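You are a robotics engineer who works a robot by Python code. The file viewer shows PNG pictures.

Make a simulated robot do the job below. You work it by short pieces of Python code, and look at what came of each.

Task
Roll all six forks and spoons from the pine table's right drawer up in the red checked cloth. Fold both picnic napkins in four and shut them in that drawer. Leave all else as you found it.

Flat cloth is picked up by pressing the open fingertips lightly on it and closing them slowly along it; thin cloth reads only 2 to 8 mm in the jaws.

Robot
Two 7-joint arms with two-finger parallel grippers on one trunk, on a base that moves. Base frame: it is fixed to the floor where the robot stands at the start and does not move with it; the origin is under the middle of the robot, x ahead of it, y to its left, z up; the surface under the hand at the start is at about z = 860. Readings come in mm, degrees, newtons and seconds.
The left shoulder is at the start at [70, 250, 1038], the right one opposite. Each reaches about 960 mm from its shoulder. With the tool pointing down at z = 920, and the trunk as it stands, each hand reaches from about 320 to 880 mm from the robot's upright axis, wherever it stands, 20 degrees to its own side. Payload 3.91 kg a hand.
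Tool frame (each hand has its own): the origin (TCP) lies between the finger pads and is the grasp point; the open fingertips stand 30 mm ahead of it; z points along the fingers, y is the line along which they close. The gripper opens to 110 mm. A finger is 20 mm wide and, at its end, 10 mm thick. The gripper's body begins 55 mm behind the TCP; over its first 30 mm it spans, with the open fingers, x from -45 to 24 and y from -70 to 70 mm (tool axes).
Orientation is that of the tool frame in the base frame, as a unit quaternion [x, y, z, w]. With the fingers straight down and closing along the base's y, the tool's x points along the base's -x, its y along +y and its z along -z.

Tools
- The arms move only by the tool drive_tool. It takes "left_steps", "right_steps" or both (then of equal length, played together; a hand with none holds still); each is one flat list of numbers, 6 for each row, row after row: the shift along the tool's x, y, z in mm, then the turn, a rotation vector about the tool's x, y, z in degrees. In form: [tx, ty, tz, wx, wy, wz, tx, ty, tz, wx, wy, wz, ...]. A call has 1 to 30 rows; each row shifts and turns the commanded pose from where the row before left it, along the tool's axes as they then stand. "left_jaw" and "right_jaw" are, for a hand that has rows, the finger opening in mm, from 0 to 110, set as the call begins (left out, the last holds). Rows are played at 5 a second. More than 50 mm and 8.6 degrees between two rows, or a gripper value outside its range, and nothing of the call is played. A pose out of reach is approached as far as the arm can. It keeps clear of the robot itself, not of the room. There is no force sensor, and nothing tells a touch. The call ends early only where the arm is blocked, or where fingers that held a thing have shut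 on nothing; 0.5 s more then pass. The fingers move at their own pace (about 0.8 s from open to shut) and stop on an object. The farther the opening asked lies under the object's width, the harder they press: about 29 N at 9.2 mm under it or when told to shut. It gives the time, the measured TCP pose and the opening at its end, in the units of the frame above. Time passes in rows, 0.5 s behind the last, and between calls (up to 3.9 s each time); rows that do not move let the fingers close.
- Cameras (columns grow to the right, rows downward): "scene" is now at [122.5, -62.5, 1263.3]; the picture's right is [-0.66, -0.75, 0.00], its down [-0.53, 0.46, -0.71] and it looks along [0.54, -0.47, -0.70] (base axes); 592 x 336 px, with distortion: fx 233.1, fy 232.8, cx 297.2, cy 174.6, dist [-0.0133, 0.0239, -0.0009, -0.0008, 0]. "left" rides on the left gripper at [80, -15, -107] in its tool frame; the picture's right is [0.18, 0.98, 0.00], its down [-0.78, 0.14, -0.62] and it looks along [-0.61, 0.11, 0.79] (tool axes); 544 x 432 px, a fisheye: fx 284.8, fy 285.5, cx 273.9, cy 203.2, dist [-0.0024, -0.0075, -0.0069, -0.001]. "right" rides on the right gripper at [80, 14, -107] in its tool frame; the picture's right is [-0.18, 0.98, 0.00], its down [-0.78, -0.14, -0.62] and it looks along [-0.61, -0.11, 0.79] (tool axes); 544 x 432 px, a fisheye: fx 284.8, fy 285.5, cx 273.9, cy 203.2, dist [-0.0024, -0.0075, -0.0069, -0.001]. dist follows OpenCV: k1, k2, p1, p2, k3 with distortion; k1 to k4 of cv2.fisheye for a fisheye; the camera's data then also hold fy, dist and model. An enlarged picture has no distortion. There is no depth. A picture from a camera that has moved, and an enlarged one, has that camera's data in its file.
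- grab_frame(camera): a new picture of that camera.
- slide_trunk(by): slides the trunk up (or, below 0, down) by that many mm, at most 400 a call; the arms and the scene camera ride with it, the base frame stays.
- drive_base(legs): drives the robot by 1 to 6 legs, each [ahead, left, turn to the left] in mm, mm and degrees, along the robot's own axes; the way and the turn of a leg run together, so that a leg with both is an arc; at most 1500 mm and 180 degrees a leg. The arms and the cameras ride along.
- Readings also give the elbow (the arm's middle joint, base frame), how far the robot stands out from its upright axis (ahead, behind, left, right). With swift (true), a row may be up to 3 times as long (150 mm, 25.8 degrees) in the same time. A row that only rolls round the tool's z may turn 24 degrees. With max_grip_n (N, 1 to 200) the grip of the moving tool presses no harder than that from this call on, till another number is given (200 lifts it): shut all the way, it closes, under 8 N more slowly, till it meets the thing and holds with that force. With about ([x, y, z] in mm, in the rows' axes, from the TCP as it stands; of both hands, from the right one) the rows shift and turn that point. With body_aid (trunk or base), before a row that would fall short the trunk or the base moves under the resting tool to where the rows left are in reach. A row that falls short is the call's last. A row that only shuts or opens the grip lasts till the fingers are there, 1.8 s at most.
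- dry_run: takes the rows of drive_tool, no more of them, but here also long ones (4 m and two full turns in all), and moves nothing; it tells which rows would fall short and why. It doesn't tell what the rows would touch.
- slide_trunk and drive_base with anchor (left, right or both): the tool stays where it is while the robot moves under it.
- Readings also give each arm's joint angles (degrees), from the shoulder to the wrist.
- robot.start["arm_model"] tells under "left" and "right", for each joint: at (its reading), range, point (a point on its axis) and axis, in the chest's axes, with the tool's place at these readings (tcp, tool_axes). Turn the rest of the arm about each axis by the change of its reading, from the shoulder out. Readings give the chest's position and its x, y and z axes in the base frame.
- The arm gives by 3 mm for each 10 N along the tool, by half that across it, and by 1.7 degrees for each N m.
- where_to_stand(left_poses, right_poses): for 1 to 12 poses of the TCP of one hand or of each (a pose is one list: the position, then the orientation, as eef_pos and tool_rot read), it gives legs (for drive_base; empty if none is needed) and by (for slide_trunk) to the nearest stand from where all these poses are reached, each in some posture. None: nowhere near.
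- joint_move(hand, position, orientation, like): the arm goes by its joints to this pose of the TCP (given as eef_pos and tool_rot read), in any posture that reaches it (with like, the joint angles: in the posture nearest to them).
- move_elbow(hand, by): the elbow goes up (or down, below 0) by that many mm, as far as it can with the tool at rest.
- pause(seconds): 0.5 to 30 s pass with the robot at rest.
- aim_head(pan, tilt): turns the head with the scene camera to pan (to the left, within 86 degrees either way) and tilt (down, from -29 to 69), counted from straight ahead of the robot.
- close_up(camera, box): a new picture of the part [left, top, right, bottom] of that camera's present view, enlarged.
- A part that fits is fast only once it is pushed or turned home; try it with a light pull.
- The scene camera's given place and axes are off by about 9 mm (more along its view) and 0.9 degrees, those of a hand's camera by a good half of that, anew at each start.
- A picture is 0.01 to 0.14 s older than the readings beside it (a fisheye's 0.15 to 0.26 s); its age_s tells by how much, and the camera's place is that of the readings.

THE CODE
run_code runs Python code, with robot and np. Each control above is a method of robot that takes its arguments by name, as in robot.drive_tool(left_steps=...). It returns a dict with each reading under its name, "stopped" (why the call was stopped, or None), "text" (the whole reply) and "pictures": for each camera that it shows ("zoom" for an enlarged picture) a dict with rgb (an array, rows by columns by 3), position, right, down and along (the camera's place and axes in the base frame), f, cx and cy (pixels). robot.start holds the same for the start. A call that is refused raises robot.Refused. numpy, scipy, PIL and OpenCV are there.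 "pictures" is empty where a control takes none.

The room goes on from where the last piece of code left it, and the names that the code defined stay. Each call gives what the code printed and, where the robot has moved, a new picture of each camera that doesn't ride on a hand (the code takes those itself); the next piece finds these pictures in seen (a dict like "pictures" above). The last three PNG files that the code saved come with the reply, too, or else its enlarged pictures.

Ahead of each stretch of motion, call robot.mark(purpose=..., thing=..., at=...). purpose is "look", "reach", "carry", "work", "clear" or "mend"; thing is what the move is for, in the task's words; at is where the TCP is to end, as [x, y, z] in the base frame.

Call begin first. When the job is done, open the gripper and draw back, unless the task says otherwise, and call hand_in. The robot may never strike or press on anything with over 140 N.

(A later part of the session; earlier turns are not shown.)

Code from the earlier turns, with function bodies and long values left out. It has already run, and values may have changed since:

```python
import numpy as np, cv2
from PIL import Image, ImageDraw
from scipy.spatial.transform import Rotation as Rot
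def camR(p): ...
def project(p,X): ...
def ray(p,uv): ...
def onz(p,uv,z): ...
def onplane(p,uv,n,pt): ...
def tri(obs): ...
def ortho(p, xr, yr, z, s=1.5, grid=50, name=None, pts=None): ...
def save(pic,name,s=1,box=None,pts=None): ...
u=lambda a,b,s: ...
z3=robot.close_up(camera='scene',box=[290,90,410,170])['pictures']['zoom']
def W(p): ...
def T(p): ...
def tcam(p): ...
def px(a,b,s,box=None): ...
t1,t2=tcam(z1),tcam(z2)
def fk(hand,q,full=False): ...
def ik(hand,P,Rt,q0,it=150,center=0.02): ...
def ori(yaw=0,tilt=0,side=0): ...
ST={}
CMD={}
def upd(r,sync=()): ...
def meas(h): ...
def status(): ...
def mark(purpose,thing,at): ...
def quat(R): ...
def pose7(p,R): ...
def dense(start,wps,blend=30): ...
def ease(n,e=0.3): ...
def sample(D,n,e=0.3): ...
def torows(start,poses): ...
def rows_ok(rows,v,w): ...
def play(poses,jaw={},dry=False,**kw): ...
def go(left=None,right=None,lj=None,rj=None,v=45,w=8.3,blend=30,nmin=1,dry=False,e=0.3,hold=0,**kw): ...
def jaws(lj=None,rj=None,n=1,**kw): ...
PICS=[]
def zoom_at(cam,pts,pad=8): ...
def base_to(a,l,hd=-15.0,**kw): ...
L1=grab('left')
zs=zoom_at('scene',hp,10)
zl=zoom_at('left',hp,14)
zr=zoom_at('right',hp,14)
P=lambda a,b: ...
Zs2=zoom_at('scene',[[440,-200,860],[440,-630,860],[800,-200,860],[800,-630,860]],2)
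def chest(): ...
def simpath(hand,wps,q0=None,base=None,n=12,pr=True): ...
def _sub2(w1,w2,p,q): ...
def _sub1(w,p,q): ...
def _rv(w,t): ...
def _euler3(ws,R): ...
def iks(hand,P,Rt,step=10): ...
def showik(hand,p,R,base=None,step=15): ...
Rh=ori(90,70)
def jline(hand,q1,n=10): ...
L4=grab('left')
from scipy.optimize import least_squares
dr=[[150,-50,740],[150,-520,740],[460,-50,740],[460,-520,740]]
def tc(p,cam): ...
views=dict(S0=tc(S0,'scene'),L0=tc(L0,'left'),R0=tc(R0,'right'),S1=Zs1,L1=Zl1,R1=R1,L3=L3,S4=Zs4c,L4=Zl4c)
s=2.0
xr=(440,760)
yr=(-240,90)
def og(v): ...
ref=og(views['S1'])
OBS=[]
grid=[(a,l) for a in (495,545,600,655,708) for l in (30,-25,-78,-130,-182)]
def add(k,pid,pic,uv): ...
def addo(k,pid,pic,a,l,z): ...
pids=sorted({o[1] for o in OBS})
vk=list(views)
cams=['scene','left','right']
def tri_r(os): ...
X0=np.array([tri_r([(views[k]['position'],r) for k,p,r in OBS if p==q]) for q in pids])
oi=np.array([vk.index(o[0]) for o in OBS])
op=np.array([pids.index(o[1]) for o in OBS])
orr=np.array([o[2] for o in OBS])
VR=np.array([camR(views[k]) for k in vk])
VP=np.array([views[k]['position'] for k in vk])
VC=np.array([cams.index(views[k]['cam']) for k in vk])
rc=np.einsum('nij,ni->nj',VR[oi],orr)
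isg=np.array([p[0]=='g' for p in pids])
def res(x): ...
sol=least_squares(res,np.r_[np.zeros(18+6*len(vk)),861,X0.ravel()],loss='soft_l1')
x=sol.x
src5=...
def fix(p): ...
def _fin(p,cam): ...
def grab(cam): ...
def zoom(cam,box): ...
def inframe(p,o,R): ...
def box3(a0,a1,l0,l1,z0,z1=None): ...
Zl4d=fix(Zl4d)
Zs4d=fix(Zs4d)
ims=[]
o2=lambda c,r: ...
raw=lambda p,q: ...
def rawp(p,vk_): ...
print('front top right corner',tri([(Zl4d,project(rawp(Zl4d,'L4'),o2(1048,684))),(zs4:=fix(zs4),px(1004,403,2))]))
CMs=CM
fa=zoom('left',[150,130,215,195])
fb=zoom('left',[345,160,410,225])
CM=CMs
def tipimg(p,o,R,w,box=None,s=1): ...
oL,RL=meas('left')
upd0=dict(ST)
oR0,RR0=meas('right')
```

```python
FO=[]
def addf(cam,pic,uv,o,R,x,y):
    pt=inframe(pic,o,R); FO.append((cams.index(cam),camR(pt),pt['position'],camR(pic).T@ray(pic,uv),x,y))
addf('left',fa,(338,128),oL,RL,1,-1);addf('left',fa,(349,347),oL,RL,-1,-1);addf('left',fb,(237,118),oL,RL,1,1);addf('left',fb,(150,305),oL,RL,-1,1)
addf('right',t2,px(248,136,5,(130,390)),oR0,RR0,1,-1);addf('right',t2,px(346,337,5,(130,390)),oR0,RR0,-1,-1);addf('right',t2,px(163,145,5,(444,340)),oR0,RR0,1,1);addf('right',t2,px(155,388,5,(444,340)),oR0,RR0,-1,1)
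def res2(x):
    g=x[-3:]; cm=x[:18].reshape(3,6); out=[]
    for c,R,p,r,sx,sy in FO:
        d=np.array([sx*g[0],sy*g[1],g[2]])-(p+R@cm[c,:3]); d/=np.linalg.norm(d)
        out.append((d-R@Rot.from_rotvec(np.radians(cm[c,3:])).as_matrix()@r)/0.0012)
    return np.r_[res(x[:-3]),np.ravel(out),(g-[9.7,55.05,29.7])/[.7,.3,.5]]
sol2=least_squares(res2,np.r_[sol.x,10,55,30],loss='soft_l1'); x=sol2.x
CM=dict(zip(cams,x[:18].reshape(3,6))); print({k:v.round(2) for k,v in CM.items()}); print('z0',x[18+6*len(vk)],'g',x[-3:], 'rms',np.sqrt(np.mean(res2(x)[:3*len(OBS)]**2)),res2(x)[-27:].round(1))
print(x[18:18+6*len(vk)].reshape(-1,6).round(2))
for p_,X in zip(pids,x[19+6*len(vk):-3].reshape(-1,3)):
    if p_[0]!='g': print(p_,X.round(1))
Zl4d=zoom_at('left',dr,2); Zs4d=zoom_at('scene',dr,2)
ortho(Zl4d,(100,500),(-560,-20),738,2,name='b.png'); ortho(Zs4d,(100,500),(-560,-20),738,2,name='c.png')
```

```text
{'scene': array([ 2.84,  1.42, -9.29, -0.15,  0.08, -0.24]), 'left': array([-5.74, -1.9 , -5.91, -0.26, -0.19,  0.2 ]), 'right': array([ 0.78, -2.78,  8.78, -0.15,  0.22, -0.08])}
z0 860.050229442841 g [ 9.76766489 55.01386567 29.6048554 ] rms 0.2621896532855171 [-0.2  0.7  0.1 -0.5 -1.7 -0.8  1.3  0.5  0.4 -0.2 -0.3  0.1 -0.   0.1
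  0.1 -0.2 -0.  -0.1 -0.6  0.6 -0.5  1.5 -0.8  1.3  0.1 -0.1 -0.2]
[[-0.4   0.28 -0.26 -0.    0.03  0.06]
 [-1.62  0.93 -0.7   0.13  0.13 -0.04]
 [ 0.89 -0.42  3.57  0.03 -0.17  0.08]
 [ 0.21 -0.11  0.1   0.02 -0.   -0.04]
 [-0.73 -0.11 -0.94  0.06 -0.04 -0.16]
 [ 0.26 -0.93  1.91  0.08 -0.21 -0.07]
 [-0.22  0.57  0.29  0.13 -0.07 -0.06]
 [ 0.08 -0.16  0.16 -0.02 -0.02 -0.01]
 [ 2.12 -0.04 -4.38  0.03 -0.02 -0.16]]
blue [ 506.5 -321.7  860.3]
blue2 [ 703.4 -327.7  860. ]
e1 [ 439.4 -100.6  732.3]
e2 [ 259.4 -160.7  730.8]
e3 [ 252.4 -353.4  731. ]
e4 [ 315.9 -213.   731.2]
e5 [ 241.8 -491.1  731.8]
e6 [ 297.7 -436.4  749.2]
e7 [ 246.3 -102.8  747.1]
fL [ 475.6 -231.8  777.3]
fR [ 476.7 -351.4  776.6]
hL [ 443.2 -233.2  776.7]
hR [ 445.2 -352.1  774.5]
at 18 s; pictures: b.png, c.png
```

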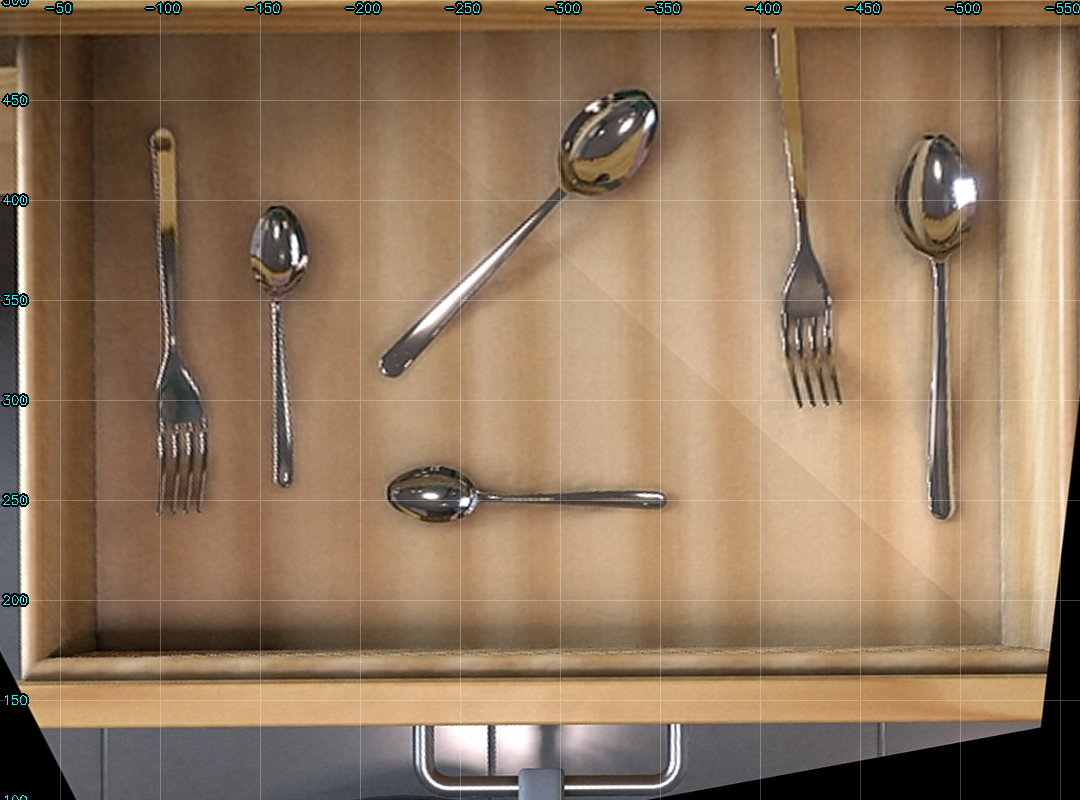

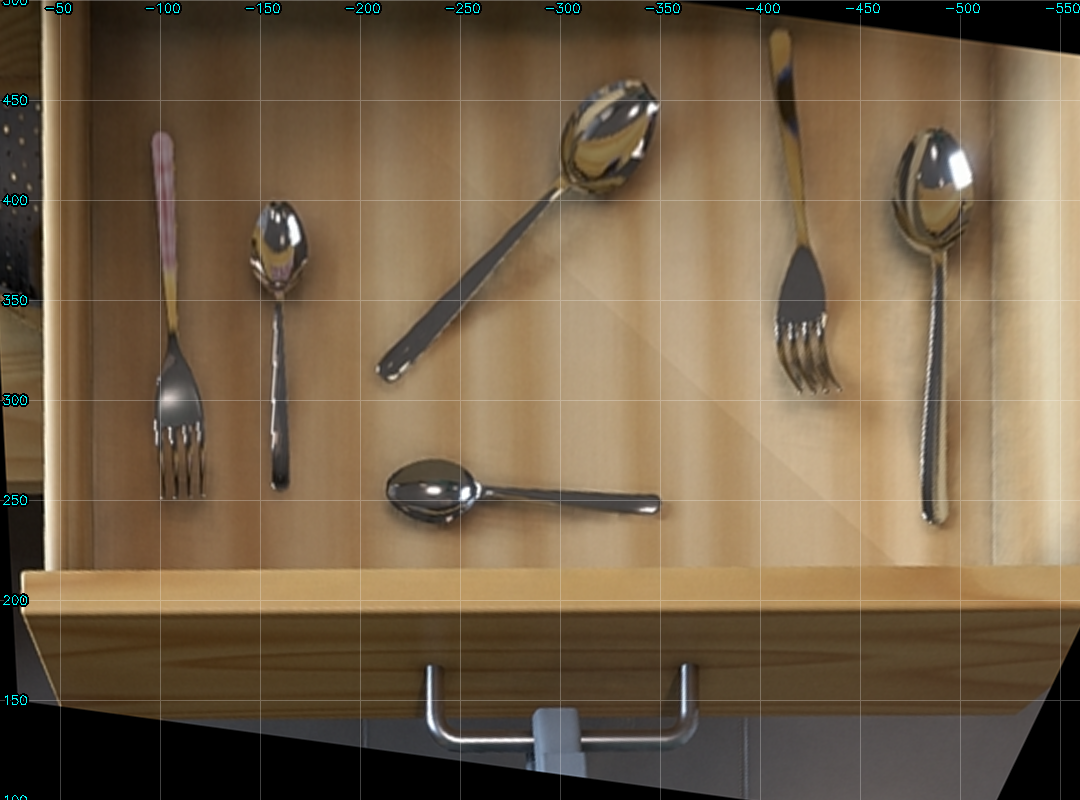

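```python
B=[-128,-153,1168]
print('--- pick/place right')
showik('right',[335,-489,759],ori(0),B,30); showik('right',[565,-78,895],ori(90),B,30); showik('right',[565,-78,895],ori(-90),B,30)
print('--- left'); showik('left',[500,130,1010],ori(-90),B,30); showik('left',[500,130,1010],ori(0),B,30)
B=[0,-78,1168]
for t in (45,0,-45,-60): showik('left',[560,-18,890],ori(-90,t),B,30)
```

```text
--- pick/place right
right [335, -489, 759] n 10
   sw -30 [  17.  -20.   32.  112.  -29. -114.  -41.] m 1 elb [  68. -272.  813.]
   sw -30 [ 17. -20.  32. 112. 151. 114. 139.] m 1 elb [  68. -272.  813.]
   sw 30 [   7.   26.   -5.  112.   29. -114.   16.] m 1 elb [   1. -572.  813.]
   sw 30 [   7.   26.   -5.  112. -151.  114. -164.] m 1 elb [   1. -572.  813.]
   sw 60 [ 15.  48. -29. 112.  50. -98.  36.] m 17 elb [  29. -694.  912.]
   sw 60 [  15.   48.  -29.  112. -130.   98. -144.] m 17 elb [  29. -694.  912.]
   sw 90 [ 50.  64. -76. 112.  65. -76.  50.] m 32 elb [  91. -750. 1047.]
   sw 90 [  50.   64.  -76.  112. -115.   76. -130.] m 32 elb [  91. -750. 1047.]
   sw 120 [  96.   56. -136.  112.   76.  -52.   59.] m 11 elb [ 172. -726. 1183.]
   sw 120 [  96.   56. -136.  112. -104.   52. -121.] m 11 elb [ 172. -726. 1183.]
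right [565, -78, 895] n 11
   sw 0 [  55.  -23.  -15.   52.    0. -110.  -63.] m 0 elb [ 250. -240.  975.]
   sw 30 [  61.  -12.  -41.   52.   31. -107.  -49.] m 8 elb [ 287. -306.  995.]
   sw 30 [  61.  -12.  -41.   52. -149.  107.  131.] m 8 elb [ 287. -306.  995.]
   sw 60 [ 71.  -4. -66.  52.  60. -97. -39.] m 18 elb [ 318. -352. 1050.]
   sw 60 [  71.   -4.  -66.   52. -120.   97.  141.] m 18 elb [ 318. -352. 1050.]
   sw 90 [ 84.  -2. -93.  52.  87. -84. -35.] m 21 elb [ 335. -366. 1125.]
   sw 90 [ 84.  -2. -93.  52. -93.  84. 145.] m 21 elb [ 335. -366. 1125.]
   sw 120 [  96.   -6. -119.   52.  114.  -71.  -38.] m 17 elb [ 334. -344. 1200.]
   sw 120 [  96.   -6. -119.   52.  -66.   71.  142.] m 17 elb [ 334. -344. 1200.]
   sw 150 [ 105.  -14. -145.   52.  145.  -60.  -47.] m 2 elb [ 315. -292. 1255.]
   sw 150 [ 105.  -14. -145.   52.  -35.   60.  133.] m 2 elb [ 315. -292. 1255.]
right [565, -78, 895] n 11
   sw 0 [  55.  -23.  -15.   52.    0. -110.  117.] m 0 elb [ 250. -240.  975.]
   sw 30 [  61.  -12.  -41.   52.   31. -107.  131.] m 8 elb [ 287. -306.  995.]
   sw 30 [  61.  -12.  -41.   52. -149.  107.  -49.] m 8 elb [ 287. -306.  995.]
   sw 60 [ 71.  -4. -66.  52.  60. -97. 141.] m 18 elb [ 318. -352. 1050.]
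   sw 60 [  71.   -4.  -66.   52. -120.   97.  -39.] m 18 elb [ 318. -352. 1050.]
   sw 90 [ 84.  -2. -93.  52.  87. -84. 145.] m 21 elb [ 335. -366. 1125.]
   sw 90 [ 84.  -2. -93.  52. -93.  84. -35.] m 21 elb [ 335. -366. 1125.]
   sw 120 [  96.   -6. -119.   52.  114.  -71.  142.] m 17 elb [ 334. -344. 1200.]
   sw 120 [  96.   -6. -119.   52.  -66.   71.  -38.] m 17 elb [ 334. -344. 1200.]
   sw 150 [ 105.  -14. -145.   52.  145.  -60.  133.] m 2 elb [ 315. -292. 1255.]
   sw 150 [ 105.  -14. -145.   52.  -35.   60.  -47.] m 2 elb [ 315. -292. 1255.]
--- left
left [500, 130, 1010] n 8
   sw 60 [  66.   40.  -50.   92.   71. -114.  -48.] m 1 elb [ 235.  344. 1054.]
   sw 60 [  66.   40.  -50.   92. -108.  114.  132.] m 1 elb [ 235.  344. 1054.]
   sw 90 [ 93.  47. -90.  92.  92. -92. -45.] m 23 elb [ 225.  379. 1185.]
   sw 90 [ 93.  47. -90.  92. -88.  92. 135.] m 23 elb [ 225.  379. 1185.]
   sw 120 [ 120.   40. -131.   92.  113.  -70.  -50.] m 16 elb [ 220.  343. 1317.]
   sw 120 [ 120.   40. -131.   92.  -67.   70.  130.] m 16 elb [ 220.  343. 1317.]
   sw 120 [-60. 140.  49.  92. 113. -70. -50.] m 6 elb [ 220.  343. 1317.]
   sw 120 [-60. 140.  49.  92. -67.  70. 130.] m 6 elb [ 220.  343. 1317.]
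left [500, 130, 1010] n 8
   sw 60 [  67.   40.  -50.   92.   71. -114.   42.] m 1 elb [ 235.  344. 1054.]
   sw 60 [  67.   40.  -50.   92. -109.  114. -138.] m 1 elb [ 235.  344. 1054.]
   sw 90 [ 93.  47. -90.  92.  92. -92.  45.] m 23 elb [ 226.  378. 1185.]
   sw 90 [  93.   47.  -90.   92.  -88.   92. -135.] m 23 elb [ 226.  378. 1185.]
   sw 120 [ 120.   40. -131.   92.  113.  -70.   40.] m 16 elb [ 220.  343. 1317.]
   sw 120 [ 120.   40. -131.   92.  -67.   70. -140.] m 16 elb [ 220.  343. 1317.]
   sw 120 [-60. 140.  49.  92. 113. -70.  40.] m 6 elb [ 220.  343. 1317.]
   sw 120 [ -60.  140.   49.   92.  -67.   70. -140.] m 6 elb [ 220.  343. 1317.]
left [560, -18, 890] n 7
   sw 0 [ 13.  -7. -27. 118. -20. -91. -70.] m 16 elb [175. 116. 787.]
   sw 0 [ 13.  -7. -27. 118. 160.  91. 110.] m 4 elb [175. 116. 787.]
   sw 30 [ 28.  13. -45. 118.  -3. -97. -44.] m 18 elb [263. 250. 827.]
   sw 60 [ 50.  26. -70. 118.  13. -95. -17.] m 20 elb [352. 335. 937.]
   sw 90 [  78.   28. -100.  118.   27.  -85.    8.] m 26 elb [ 419.  347. 1087.]
   sw 120 [ 102.   18. -128.  118.   37.  -71.   31.] m 19 elb [ 446.  284. 1238.]
   sw 120 [ 102.   18. -128.  118. -143.   71. -149.] m 19 elb [ 446.  284. 1238.]
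left [560, -18, 890] n 6
   sw 60 [  60.   21.  -64.   98.   63. -106.  -24.] m 9 elb [399. 302. 984.]
   sw 60 [  60.   21.  -64.   98. -117.  106.  156.] m 9 elb [399. 302. 984.]
   sw 90 [ 83.  25. -94.  98.  83. -84. -17.] m 31 elb [ 434.  328. 1120.]
   sw 90 [ 83.  25. -94.  98. -97.  84. 163.] m 9 elb [ 434.  328. 1120.]
   sw 120 [ 105.   18. -123.   98.  102.  -61.  -18.] m 24 elb [ 441.  285. 1257.]
   sw 120 [ 105.   18. -123.   98.  -78.   61.  162.] m 10 elb [ 441.  285. 1257.]
left [560, -18, 890] n 4
   sw 90 [  79.   14.  -94.   65.  119. -108.  -36.] m 7 elb [ 452.  254. 1093.]
   sw 90 [ 79.  14. -94.  65. -61. 108. 144.] m 7 elb [ 452.  254. 1093.]
   sw 120 [  94.    9. -123.   65.  142.  -95.  -47.] m 20 elb [ 464.  224. 1185.]
   sw 120 [  94.    9. -123.   65.  -38.   95.  133.] m 20 elb [ 464.  224. 1185.]
left [560, -18, 890] n 2
   sw 120 [  88.    5. -123.   52.  149. -110.  -50.] m 5 elb [ 466.  194. 1145.]
   sw 120 [  88.    5. -123.   52.  -31.  110.  130.] m 5 elb [ 466.  194. 1145.]
at 18 s; pictures: none, as the robot has not moved
```

```python
def jmove(h,p,R,like=None):
    kw={} if like is None else dict(like=[float(x) for x in like])
    return upd(robot.joint_move(hand=h,position=[float(x) for x in W(p)],orientation=quat(R),**kw),('left','right'))
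jline('left',[97,47,-97,92,96,-92,-45],5)
mark('clear',"the right drawer",[350,130,1060])
try:
    r=jmove('left',[350,130,1060],ori(-90),[97,47,-97,92,96,-92,-45]); status()
except robot.Refused as e: print('refused',e)
```

```text
0.0 tcp [ 284. -261. 1315.] z [-0.   -0.01 -1.  ] wr [ 284. -260. 1505.] elb [  77.   40. 1437.]
0.2 tcp [ 315. -325. 1336.] z [-0.11 -0.78 -0.62] wr [ 336. -178. 1454.] elb [ 112.  113. 1401.]
0.4 tcp [ 423. -277. 1387.] z [ 0.28 -0.96 -0.02] wr [ 369.  -95. 1391.] elb [ 131.  186. 1353.]
0.6 tcp [ 538. -124. 1311.] z [ 0.82 -0.57 -0.06] wr [ 383.  -15. 1323.] elb [ 131.  256. 1300.]
0.8 tcp [ 514.   36. 1125.] z [ 0.72 -0.14 -0.67] wr [ 376.   62. 1253.] elb [ 111.  321. 1247.]
1.0 tcp [337. 139. 999.] z [-0.07  0.03 -1.  ] wr [ 349.  133. 1189.] elb [  72.  378. 1200.]
left T [ 350.2  129.7 1060. ] z [ 0.  0. -1.] y [1. 0. 0.] w 110.1 err [0. 0. 0.] 0.0 q [ 99.  47. -91.  91.  96. -95. -45.] elb [  70.  375. 1215.]
right T [  89.4 -287.3  781.5] z [ 0.94 -0.   -0.33] y [-0.33  0.   -0.94] w 9.8 err [0. 0. 0.] 0.0 q [ 15.  42. -83. 130. -52. -85.  -1.] elb [-134. -654.  870.]
base T [-284.4 -150.8] -15.1 chest z 1169.5 clock 23.1 stopped None out [710.0, 290.0, 600.0, 580.0]
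at 23 s; pictures: scene
```

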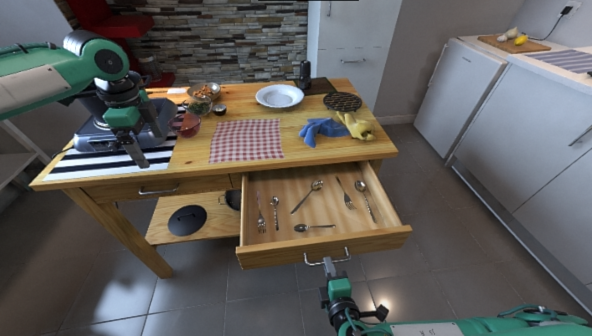

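```python
mark('clear',"the right drawer's handle",[185,-470,900])
p0=CMD['right'][0]; zt=Rh[:,2]
wps=[(p0-zt*32,Rh),([62,-330,880],ori(65,45)),([185,-470,905],ori(0,0))]
r=go(right=wps,dry=True,blend=25)
if 'every row' in r['text']:
    jaws(rj=30)
    go(right=wps,blend=25); status()
    mark('reach',"the large spoon at the drawer's right",[335,-488,759])
    t0=ST['clock']; r=base_to(-134,-151); print(r['text'][:200]); status()
    R5=grab('right'); save(R5,'r.png',2)
    ortho(zoom_at('right',box3(260,470,-380,-530,738),5),(230,480),(-540,-360),740,3,name='a.png',grid=20)
```

```text
DRY right hand would fall short: row 5, 6, 7, 8, 9, 10, 11 (row 5: joint 4 at its end (1 is at the shoulder); short by 8.0 mm and 3.0 degrees; another posture of the arm reaches the last pose; with body_aid the robot looks for a place from which the rows are in reach)
at 23 s; pictures: scene
```

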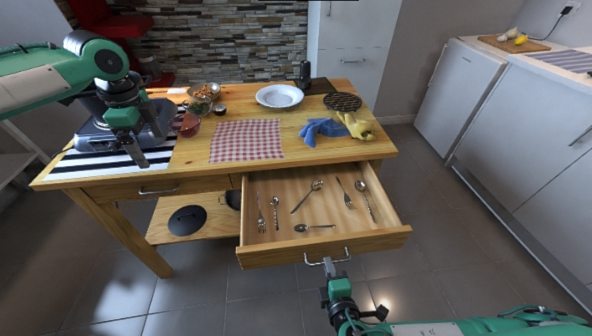

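```python
wps=[(p0-zt*28,Rh),([60,-290,835],ori(80,38)),([110,-350,890],ori(45,8)),([185,-470,905],ori(0,0))]
r=go(right=wps,dry=True,blend=25)
if 'every row' in r['text']:
    jaws(rj=30)
    go(right=wps,blend=25); status()
    mark('reach',"the large spoon at the drawer's right",[335,-488,759])
    t0=ST['clock']; r=base_to(-134,-151); print(r['text'][:200]); status()
    R5=grab('right'); save(R5,'r.png',2)
    ortho(zoom_at('right',box3(260,470,-380,-530,738),5),(230,480),(-540,-360),740,3,name='a.png',grid=20)
```

```text
DRY right hand would fall short: row 6, 7, 8, 9, 10, 11, 12 (row 6: joint 4 at its end (1 is at the shoulder); short by 4.0 mm and 2.0 degrees; another posture of the arm reaches the last pose; with body_aid the robot looks for a place from which the rows are in reach)
at 23 s; pictures: scene
```

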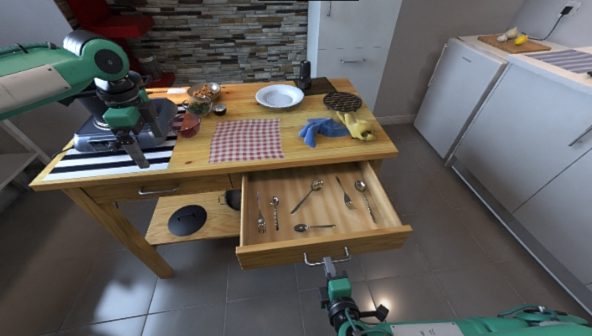

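```python
best=None
for wps in ([(p0-zt*24,Rh),([66,-283,800],ori(85,38)),([72,-283,825],ori(65,10)),([115,-330,885],ori(35,0)),([185,-470,905],ori(0,0))],
            [(p0-zt*24,Rh),([66,-260,800],ori(85,38)),([72,-250,825],ori(65,8)),([130,-300,885],ori(35,0)),([185,-470,905],ori(0,0))]):
    r=go(right=wps,dry=True,blend=25)
    if 'every row' in r['text']: best=wps; break
if best:
    jaws(rj=30)
    go(right=wps,blend=25); status()
    mark('reach',"the large spoon at the drawer's right",[335,-488,759])
    t0=ST['clock']; r=base_to(-134,-151); print(r['text'][:200]); status()
    R5=grab('right'); save(R5,'r.png',2)
    ortho(zoom_at('right',box3(260,470,-380,-530,738),5),(230,480),(-540,-360),740,3,name='a.png',grid=20)
```

```text
DRY every row is in reach
left T [ 350.2  129.6 1060.1] z [ 0.  0. -1.] y [1. 0. 0.] w 110.1 err [ 0.  -0.1  0.1] 0.0 q [ 99.  47. -91.  91.  96. -95. -45.] elb [  70.  375. 1214.]
right T [ 184.2 -470.3  905.3] z [ 0.  0. -1.] y [0.01 1.   0.  ] w 29.8 err [-0.8 -0.3  0.3] 0.3 q [ 48.  62. -52. 122.  74. -99.  53.] elb [ -58. -749. 1043.]
base T [-284.4 -150.8] -15.1 chest z 1167.8 clock 29.2 stopped None out [710.0, 290.0, 600.0, 680.0]
clock: 31.3
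left_eef_pos: [516.5, -2.8, 1060.6]
left_tool_rot: [0.792, 0.61, -0.001, -0.001]
left_width: 110.1
left_joint angles: [99.3, 46.5, -91.0, 91.0, 96.4, -95.5, -45.2]
left_elbow: [310.0, 305.
left T [ 499.6  131.  1060.6] z [-0. -0. -1.] y [ 1.  0. -0.] w 110.1 err [0. 0. 0.] 0.0 q [ 99.  46. -91.  91.  96. -96. -45.] elb [ 220.  376. 1214.]
right T [ 335.4 -469.   906.2] z [ 0.  0. -1.] y [-0.  1.  0.] w 29.8 err [0. 0. 0.] 0.0 q [ 48.  62. -52. 122.  74. -99.  52.] elb [  94. -747. 1043.]
base T [-133.3 -151.9] -14.8 chest z 1167.8 clock 31.3 stopped None out [710.0, 290.0, 600.0, 680.0]
at 31 s; pictures: scene, r.png, a.png
```

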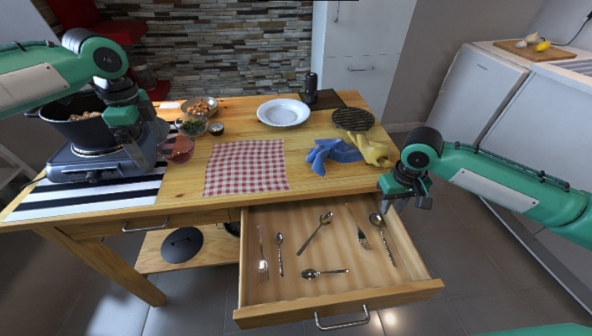

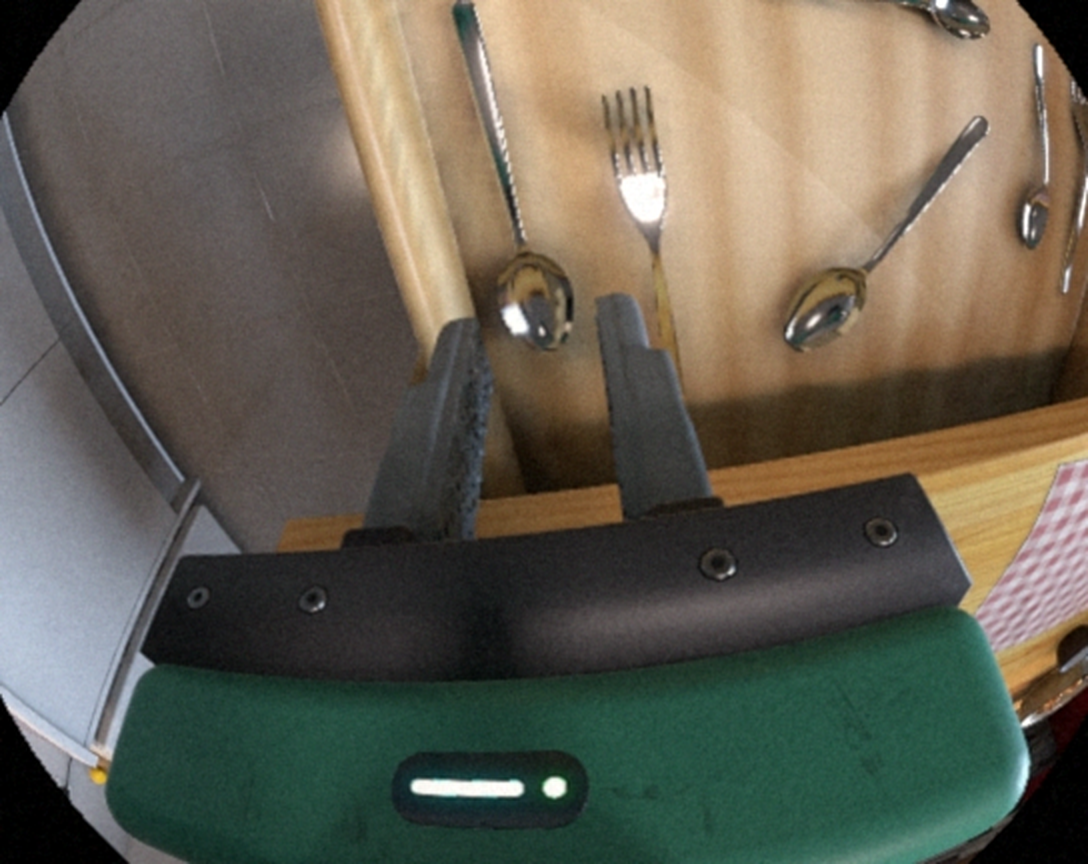

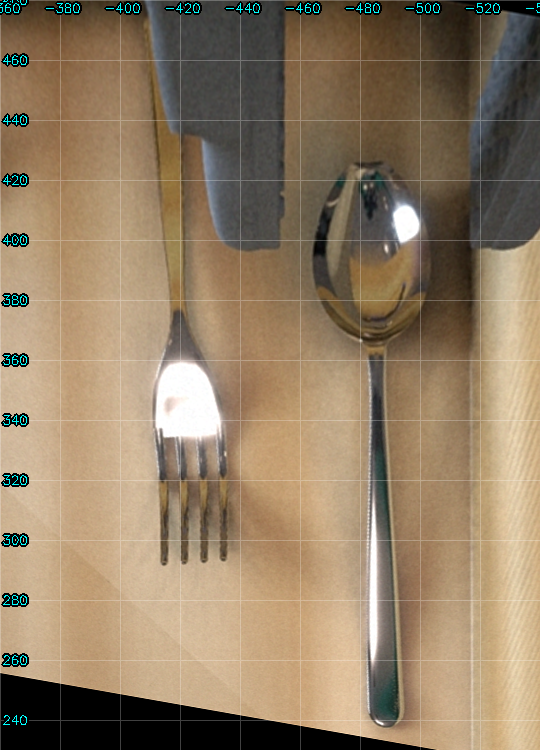

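```python
go(right=[([333,-484.5,810],ori(1)),([333,-484.5,760],ori(1))],rj=24,v=35,blend=20); status()
jaws(rj=0,max_grip_n=200); status()
R6=grab('right'); save(R6,'r.png',2)
ortho(zoom_at('right',box3(260,440,-400,-530,738),5),(230,480),(-540,-360),740,3,name='a.png',grid=20)
```

```text
left T [ 500.4  131.1 1060.1] z [-0. -0. -1.] y [ 1.  0. -0.] w 110.1 err [ 0.8  0.1 -0.5] 0.0 q [ 99.  46. -91.  91.  96. -96. -45.] elb [ 220.  376. 1214.]
right T [ 333.6 -483.7  759.8] z [-0.  0. -1.] y [-0.02  1.    0.  ] w 23.8 err [ 0.6  0.8 -0.2] 0.3 q [ 36.  60. -58. 113.  61. -84.  46.] elb [  68. -741. 1002.]
base T [-133.4 -151.9] -14.8 chest z 1167.8 clock 33.6 stopped None out [710.0, 290.0, 600.0, 670.0]
left T [ 500.4  131.1 1060.1] z [-0. -0. -1.] y [ 1.  0. -0.] w 110.1 err [ 0.8  0.1 -0.5] 0.0 q [ 99.  46. -91.  91.  96. -96. -45.] elb [ 220.  376. 1214.]
right T [ 333.4 -483.7  759.9] z [-0.  0. -1.] y [-0.02  1.    0.  ] w 6.1 err [ 0.4  0.8 -0.1] 0.3 q [ 36.  60. -58. 113.  61. -84.  46.] elb [  68. -741. 1002.]
base T [-133.4 -151.9] -14.8 chest z 1167.8 clock 34.2 stopped None out [710.0, 290.0, 600.0, 670.0]
at 34 s; pictures: scene, r.png, a.png
```

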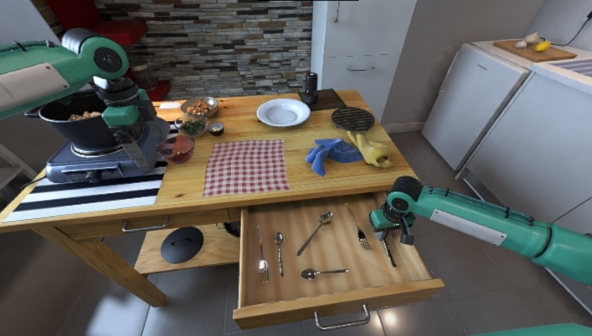

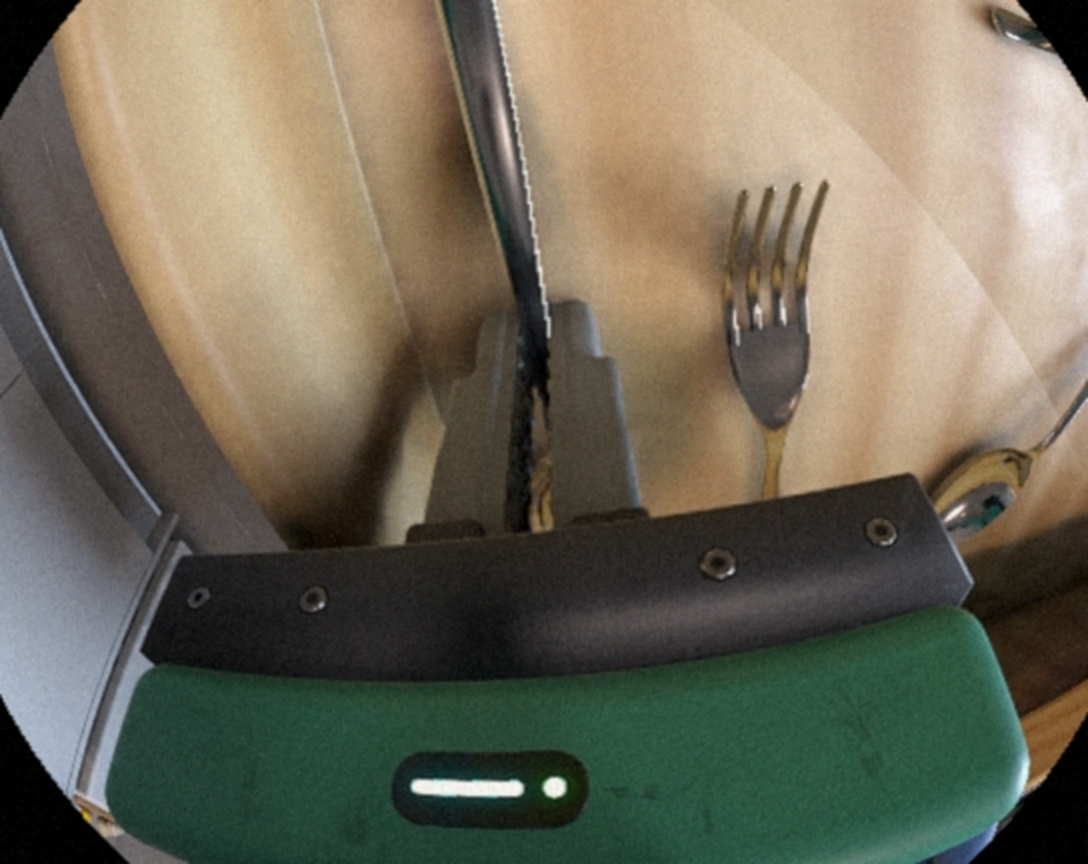

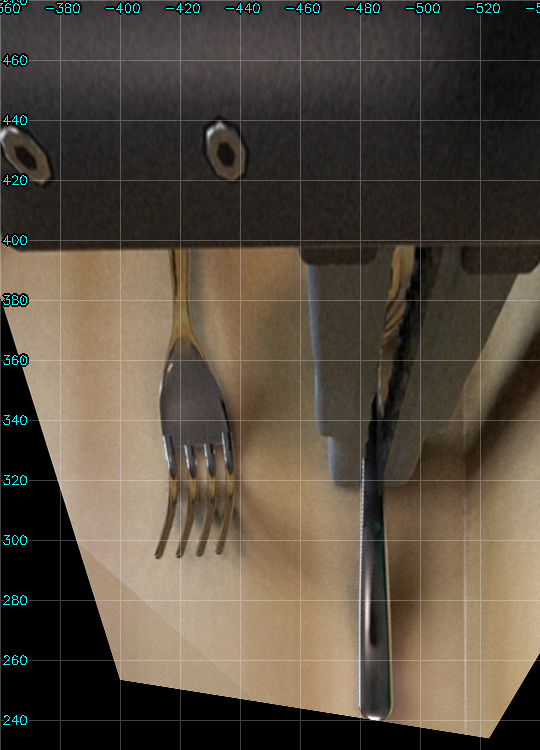

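```python
mark('carry',"the large spoon",[558,-79,893])
wps=[([331,-483,860],ori(1)),([335,-420,935],ori(20)),([558,-79,945],ori(90)),([558,-79,893],ori(90))]
r=go(right=wps,dry=True,blend=25)
if 'every row' in r['text']:
    go(right=wps,blend=25); status()
    z=zoom_at('scene',box3(460,740,70,-220,860),5); save(z,'a.png',2)
    z=zoom_at('left',box3(460,660,70,-220,860),5); save(z,'b.png',1.6)
```

```text
DRY every row is in reach
left T [ 500.5  132.4 1059.8] z [-0. -0. -1.] y [ 1.  0. -0.] w 110.1 err [ 0.8  1.5 -0.8] 0.0 q [ 99.  47. -91.  91.  96. -96. -45.] elb [ 219.  375. 1215.]
right T [558.5 -78.1 893.3] z [-0.  0. -1.] y [-1. -0.  0.] w 6.1 err [0.5 0.9 0.3] 0.2 q [ 77.  -1. -79.  55.  73. -91. -35.] elb [ 325. -372. 1083.]
base T [-133.4 -151.9] -14.8 chest z 1167.8 clock 39.1 stopped None out [750.0, 290.0, 600.0, 310.0]
at 39 s; pictures: scene, a.png, b.png
```

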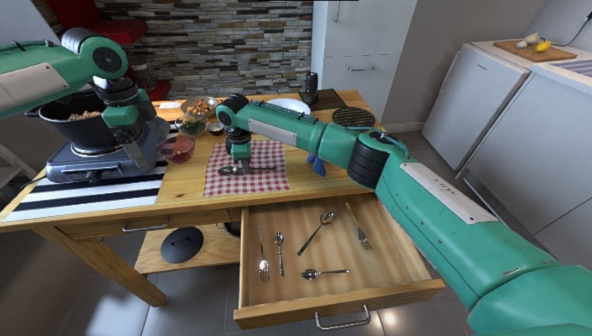

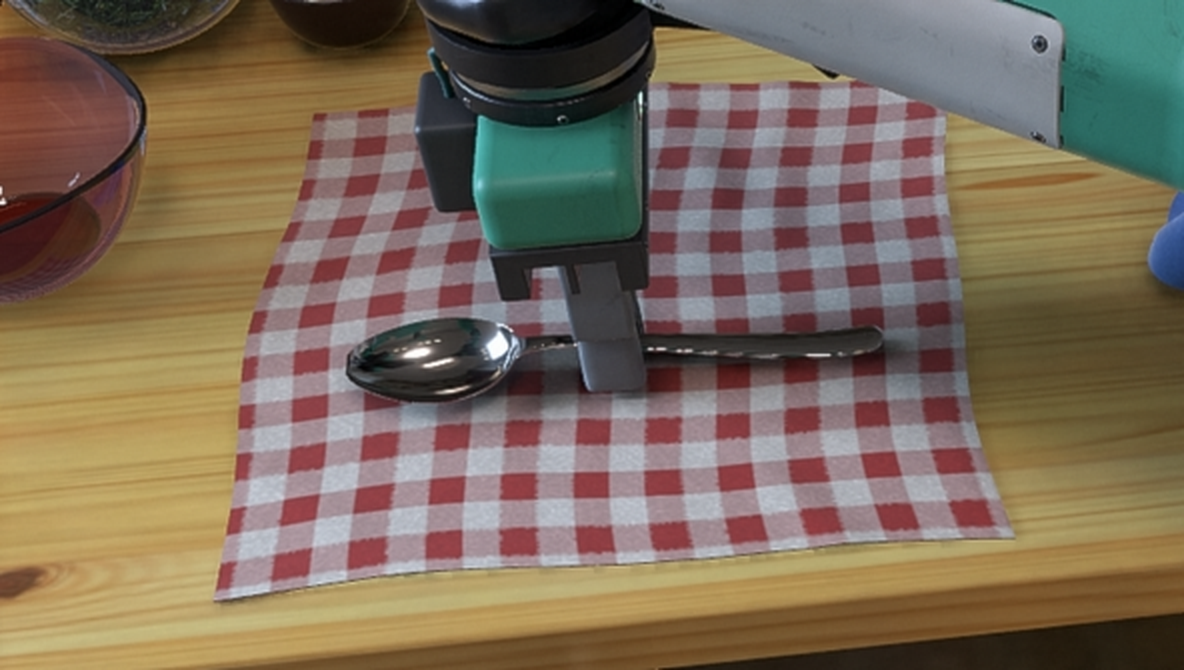

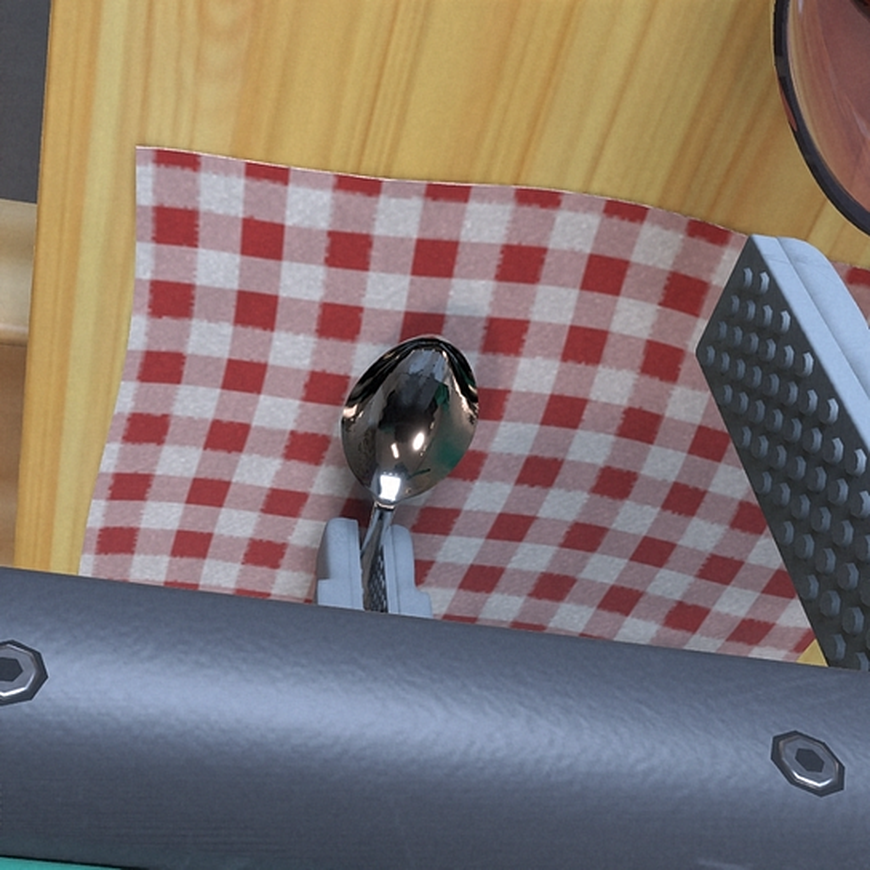

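```python
src6=r'''
def ori2(yaw,pitch=0): return Rot.from_rotvec([0,0,np.radians(yaw)]).as_matrix()@ori(0,pitch)
def tip(p,R,d=30): return (np.array(p,float)-R[:,2]*d,R)
'''
exec(src6); open('h.py','a').write(src6)
mark('clear',"the large spoon",[558,-79,945])
jaws(rj=26)
mark('reach',"the fork at the drawer's right",[385,-418,761])
Rg=ori2(5,10)
wps=[([558,-79,950],ori(90)),tip([375,-400,915],Rg),tip([380,-418,800],Rg)]
go(right=wps,blend=30); status()
ortho(zoom_at('right',box3(280,470,-380,-460,738),5),(260,500),(-500,-200),740,3,name='a.png',grid=20)
ortho(zoom_at('scene',box3(460,740,70,-220,860),5),(440,760),(-240,90),866,2.5,name='b.png')
```

```text
left T [ 500.5  131.1 1060.1] z [-0. -0. -1.] y [ 1.  0. -0.] w 110.1 err [ 0.9  0.1 -0.5] 0.0 q [ 99.  46. -91.  91.  96. -96. -45.] elb [ 220.  376. 1214.]
right T [ 375.2 -418.   829.9] z [ 0.18  0.01 -0.98] y [-0.09  1.   -0.  ] w 26.1 err [0.4 0.4 0.4] 0.1 q [ 53.  57. -69. 118.  59. -83.  54.] elb [ 127. -726. 1031.]
base T [-133.4 -151.9] -14.8 chest z 1167.8 clock 44.3 stopped None out [710.0, 290.0, 600.0, 650.0]
at 44 s; pictures: scene, a.png, b.png
```

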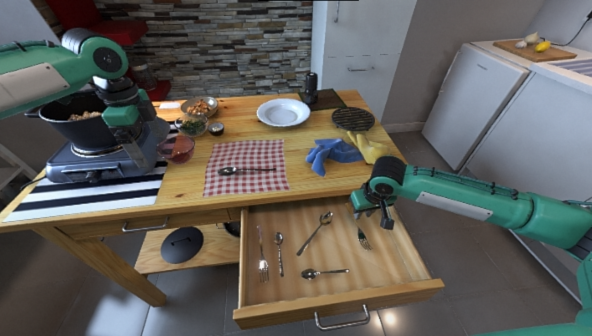

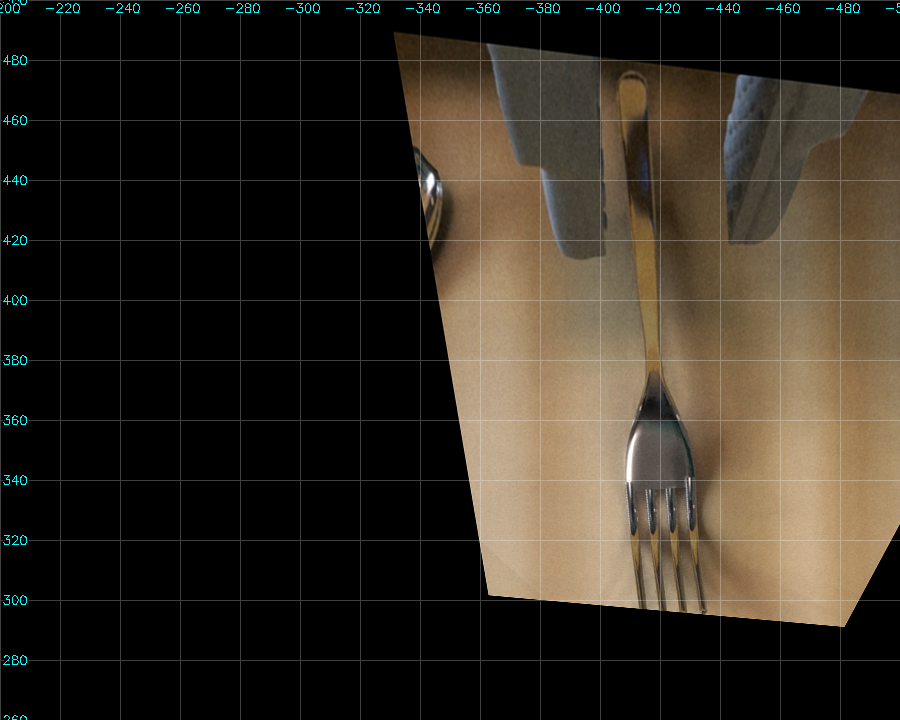

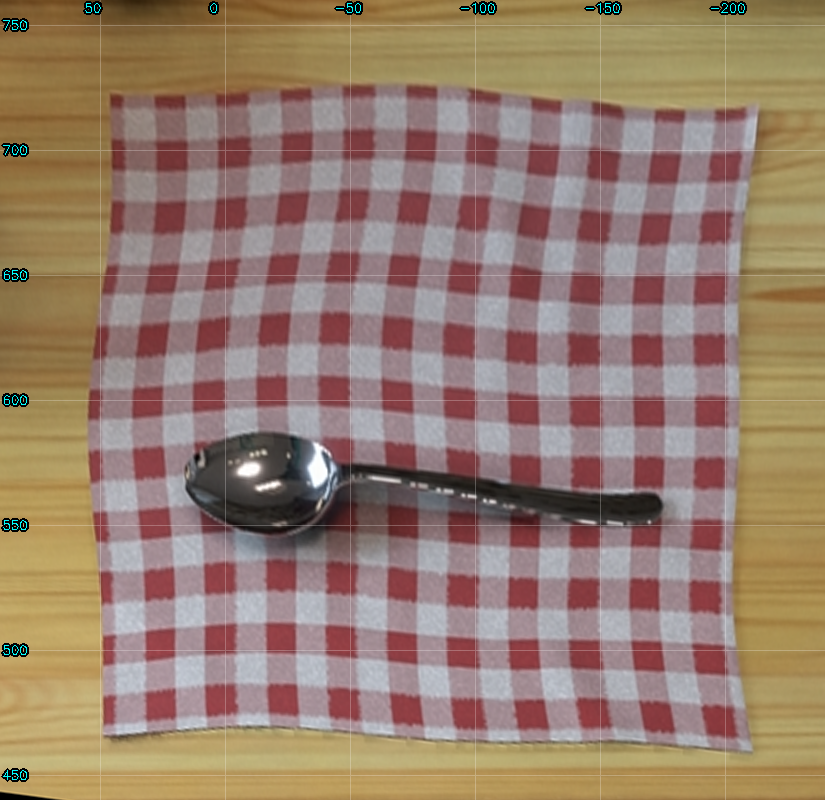

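```python
Rg=ori2(4,10)
go(right=[tip([390,-416.5,731.5],Rg)],v=35)
jaws(rj=0); status()
if ST['right_width']>3:
    mark('carry',"the fork",[586,-79,893])
    Rp=ori2(90,10)
    wps=[tip([385,-417,765],Rg),tip([315,-415,810],Rg),tip([320,-360,905],ori2(20,10)),tip([586,-79,915],Rp),tip([586,-79,864],Rp)]
    r=go(right=wps,dry=True,blend=22)
    if 'every row' in r['text']:
        go(right=wps,blend=22); status()
        z=zoom_at('scene',box3(490,650,50,-200,860),5); save(z,'a.png',2)
        z=zoom_at('left',box3(500,640,40,-120,860),5); save(z,'b.png',1.3)
```

```text
left T [ 500.5  131.1 1060.1] z [-0. -0. -1.] y [ 1.  0. -0.] w 110.1 err [ 0.9  0.1 -0.5] 0.0 q [ 99.  46. -91.  91.  96. -96. -45.] elb [ 220.  376. 1214.]
right T [ 385.  -415.9  761.3] z [ 0.17  0.01 -0.99] y [-0.07  1.   -0.  ] w 6.2 err [0.2 0.9 0.3] 0.4 q [ 48.  53. -72. 111.  54. -78.  53.] elb [ 128. -711. 1002.]
base T [-133.4 -151.9] -14.8 chest z 1167.8 clock 45.7 stopped None out [710.0, 290.0, 600.0, 640.0]
DRY every row is in reach
left T [ 500.7  132.4 1059.6] z [-0. -0. -1.] y [ 1.  0. -0.] w 110.1 err [ 1.1  1.4 -1. ] 0.0 q [ 99.  47. -91.  91.  96. -96. -45.] elb [ 219.  376. 1215.]
right T [585.9 -83.3 893.9] z [-0.    0.17 -0.99] y [-1.  0.  0.] w 6.2 err [-0.1  0.9  0.4] 0.2 q [ 75.   0. -74.  52.  75. -85. -41.] elb [ 323. -384. 1072.]
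base T [-133.4 -151.9] -14.8 chest z 1167.8 clock 50.5 stopped None out [780.0, 290.0, 600.0, 320.0]
at 51 s; pictures: scene, a.png, b.png
```

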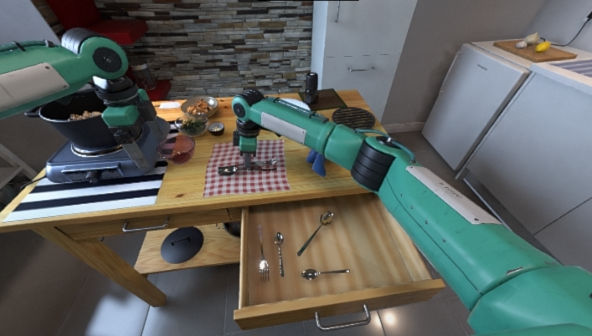

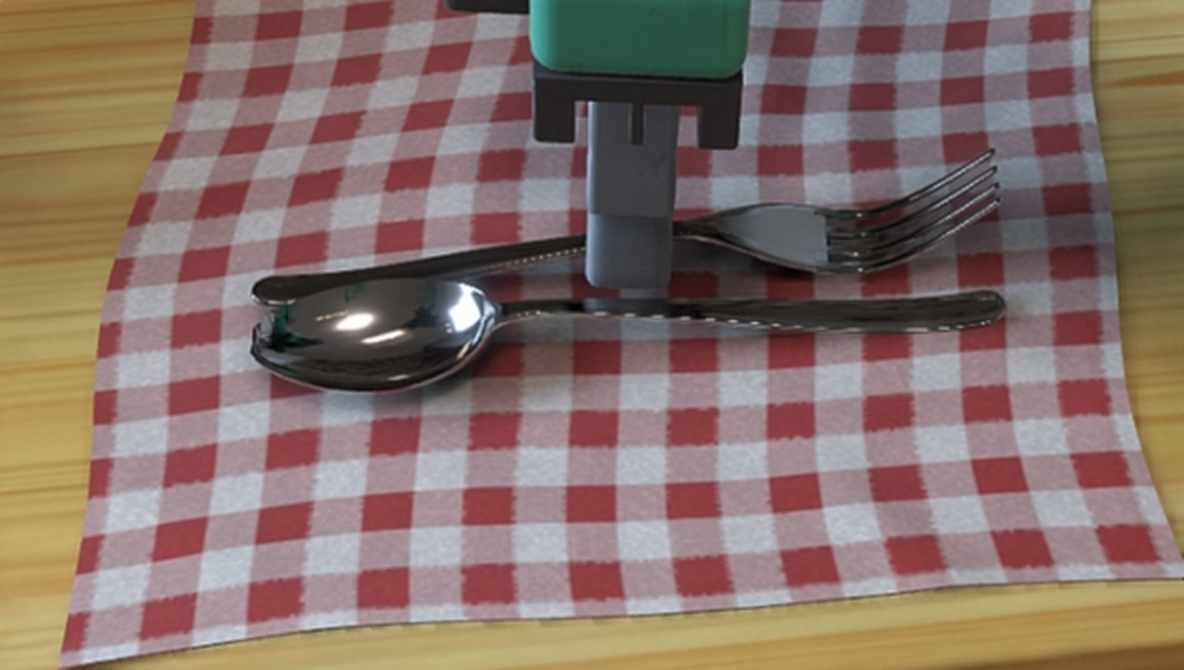

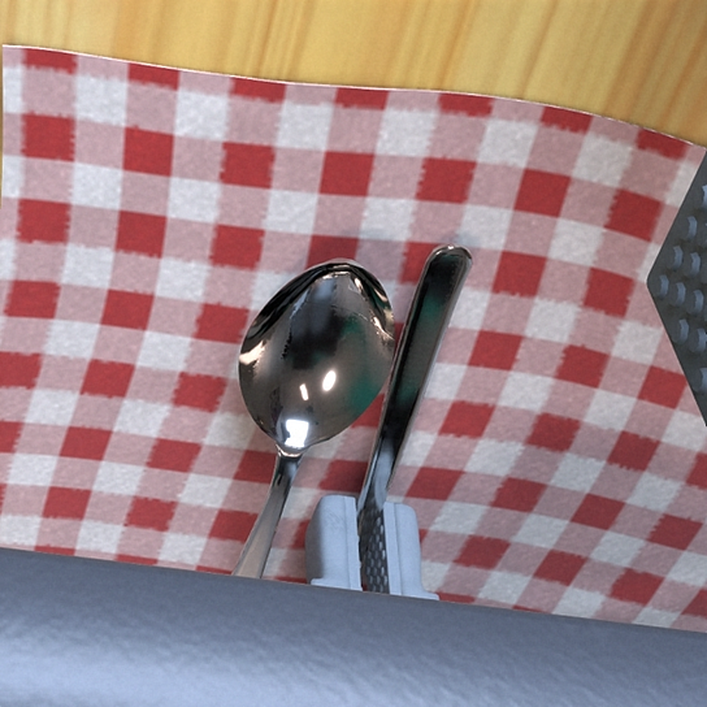

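```python
mark('clear',"the fork",[586,-79,945])
jaws(rj=17)
mark('reach',"the diagonal large spoon",[368,-263,762])
Rg=ori2(-44,20)
wps=[tip([586,-79,915],Rp),tip([375,-240,905],ori2(-20,18)),tip([368,-263,800],Rg)]
go(right=wps,blend=30); status()
ortho(zoom_at('right',box3(300,450,-200,-350,738),5),(260,500),(-400,-100),740,3,name='a.png',grid=20)
ortho(zoom_at('scene',box3(460,740,70,-220,860),5),(440,760),(-240,90),866,2.5,name='b.png')
```

```text
left T [ 500.5  131.9 1059.7] z [-0. -0. -1.] y [ 1.  0. -0.] w 110.1 err [ 0.9  1.  -0.9] 0.0 q [ 99.  46. -91.  91.  96. -96. -45.] elb [ 221.  376. 1214.]
right T [ 361.4 -255.8  828.2] z [ 0.25 -0.24 -0.94] y [ 0.69  0.72 -0.  ] w 17.3 err [0.8 0.1 0. ] 0.4 q [  65.   29.  -88.  115.   50. -102.  127.] elb [ 262. -578. 1018.]
base T [-133.4 -151.9] -14.8 chest z 1167.0 clock 57.0 stopped None out [710.0, 290.0, 600.0, 490.0]
at 57 s; pictures: scene, a.png, b.png
```

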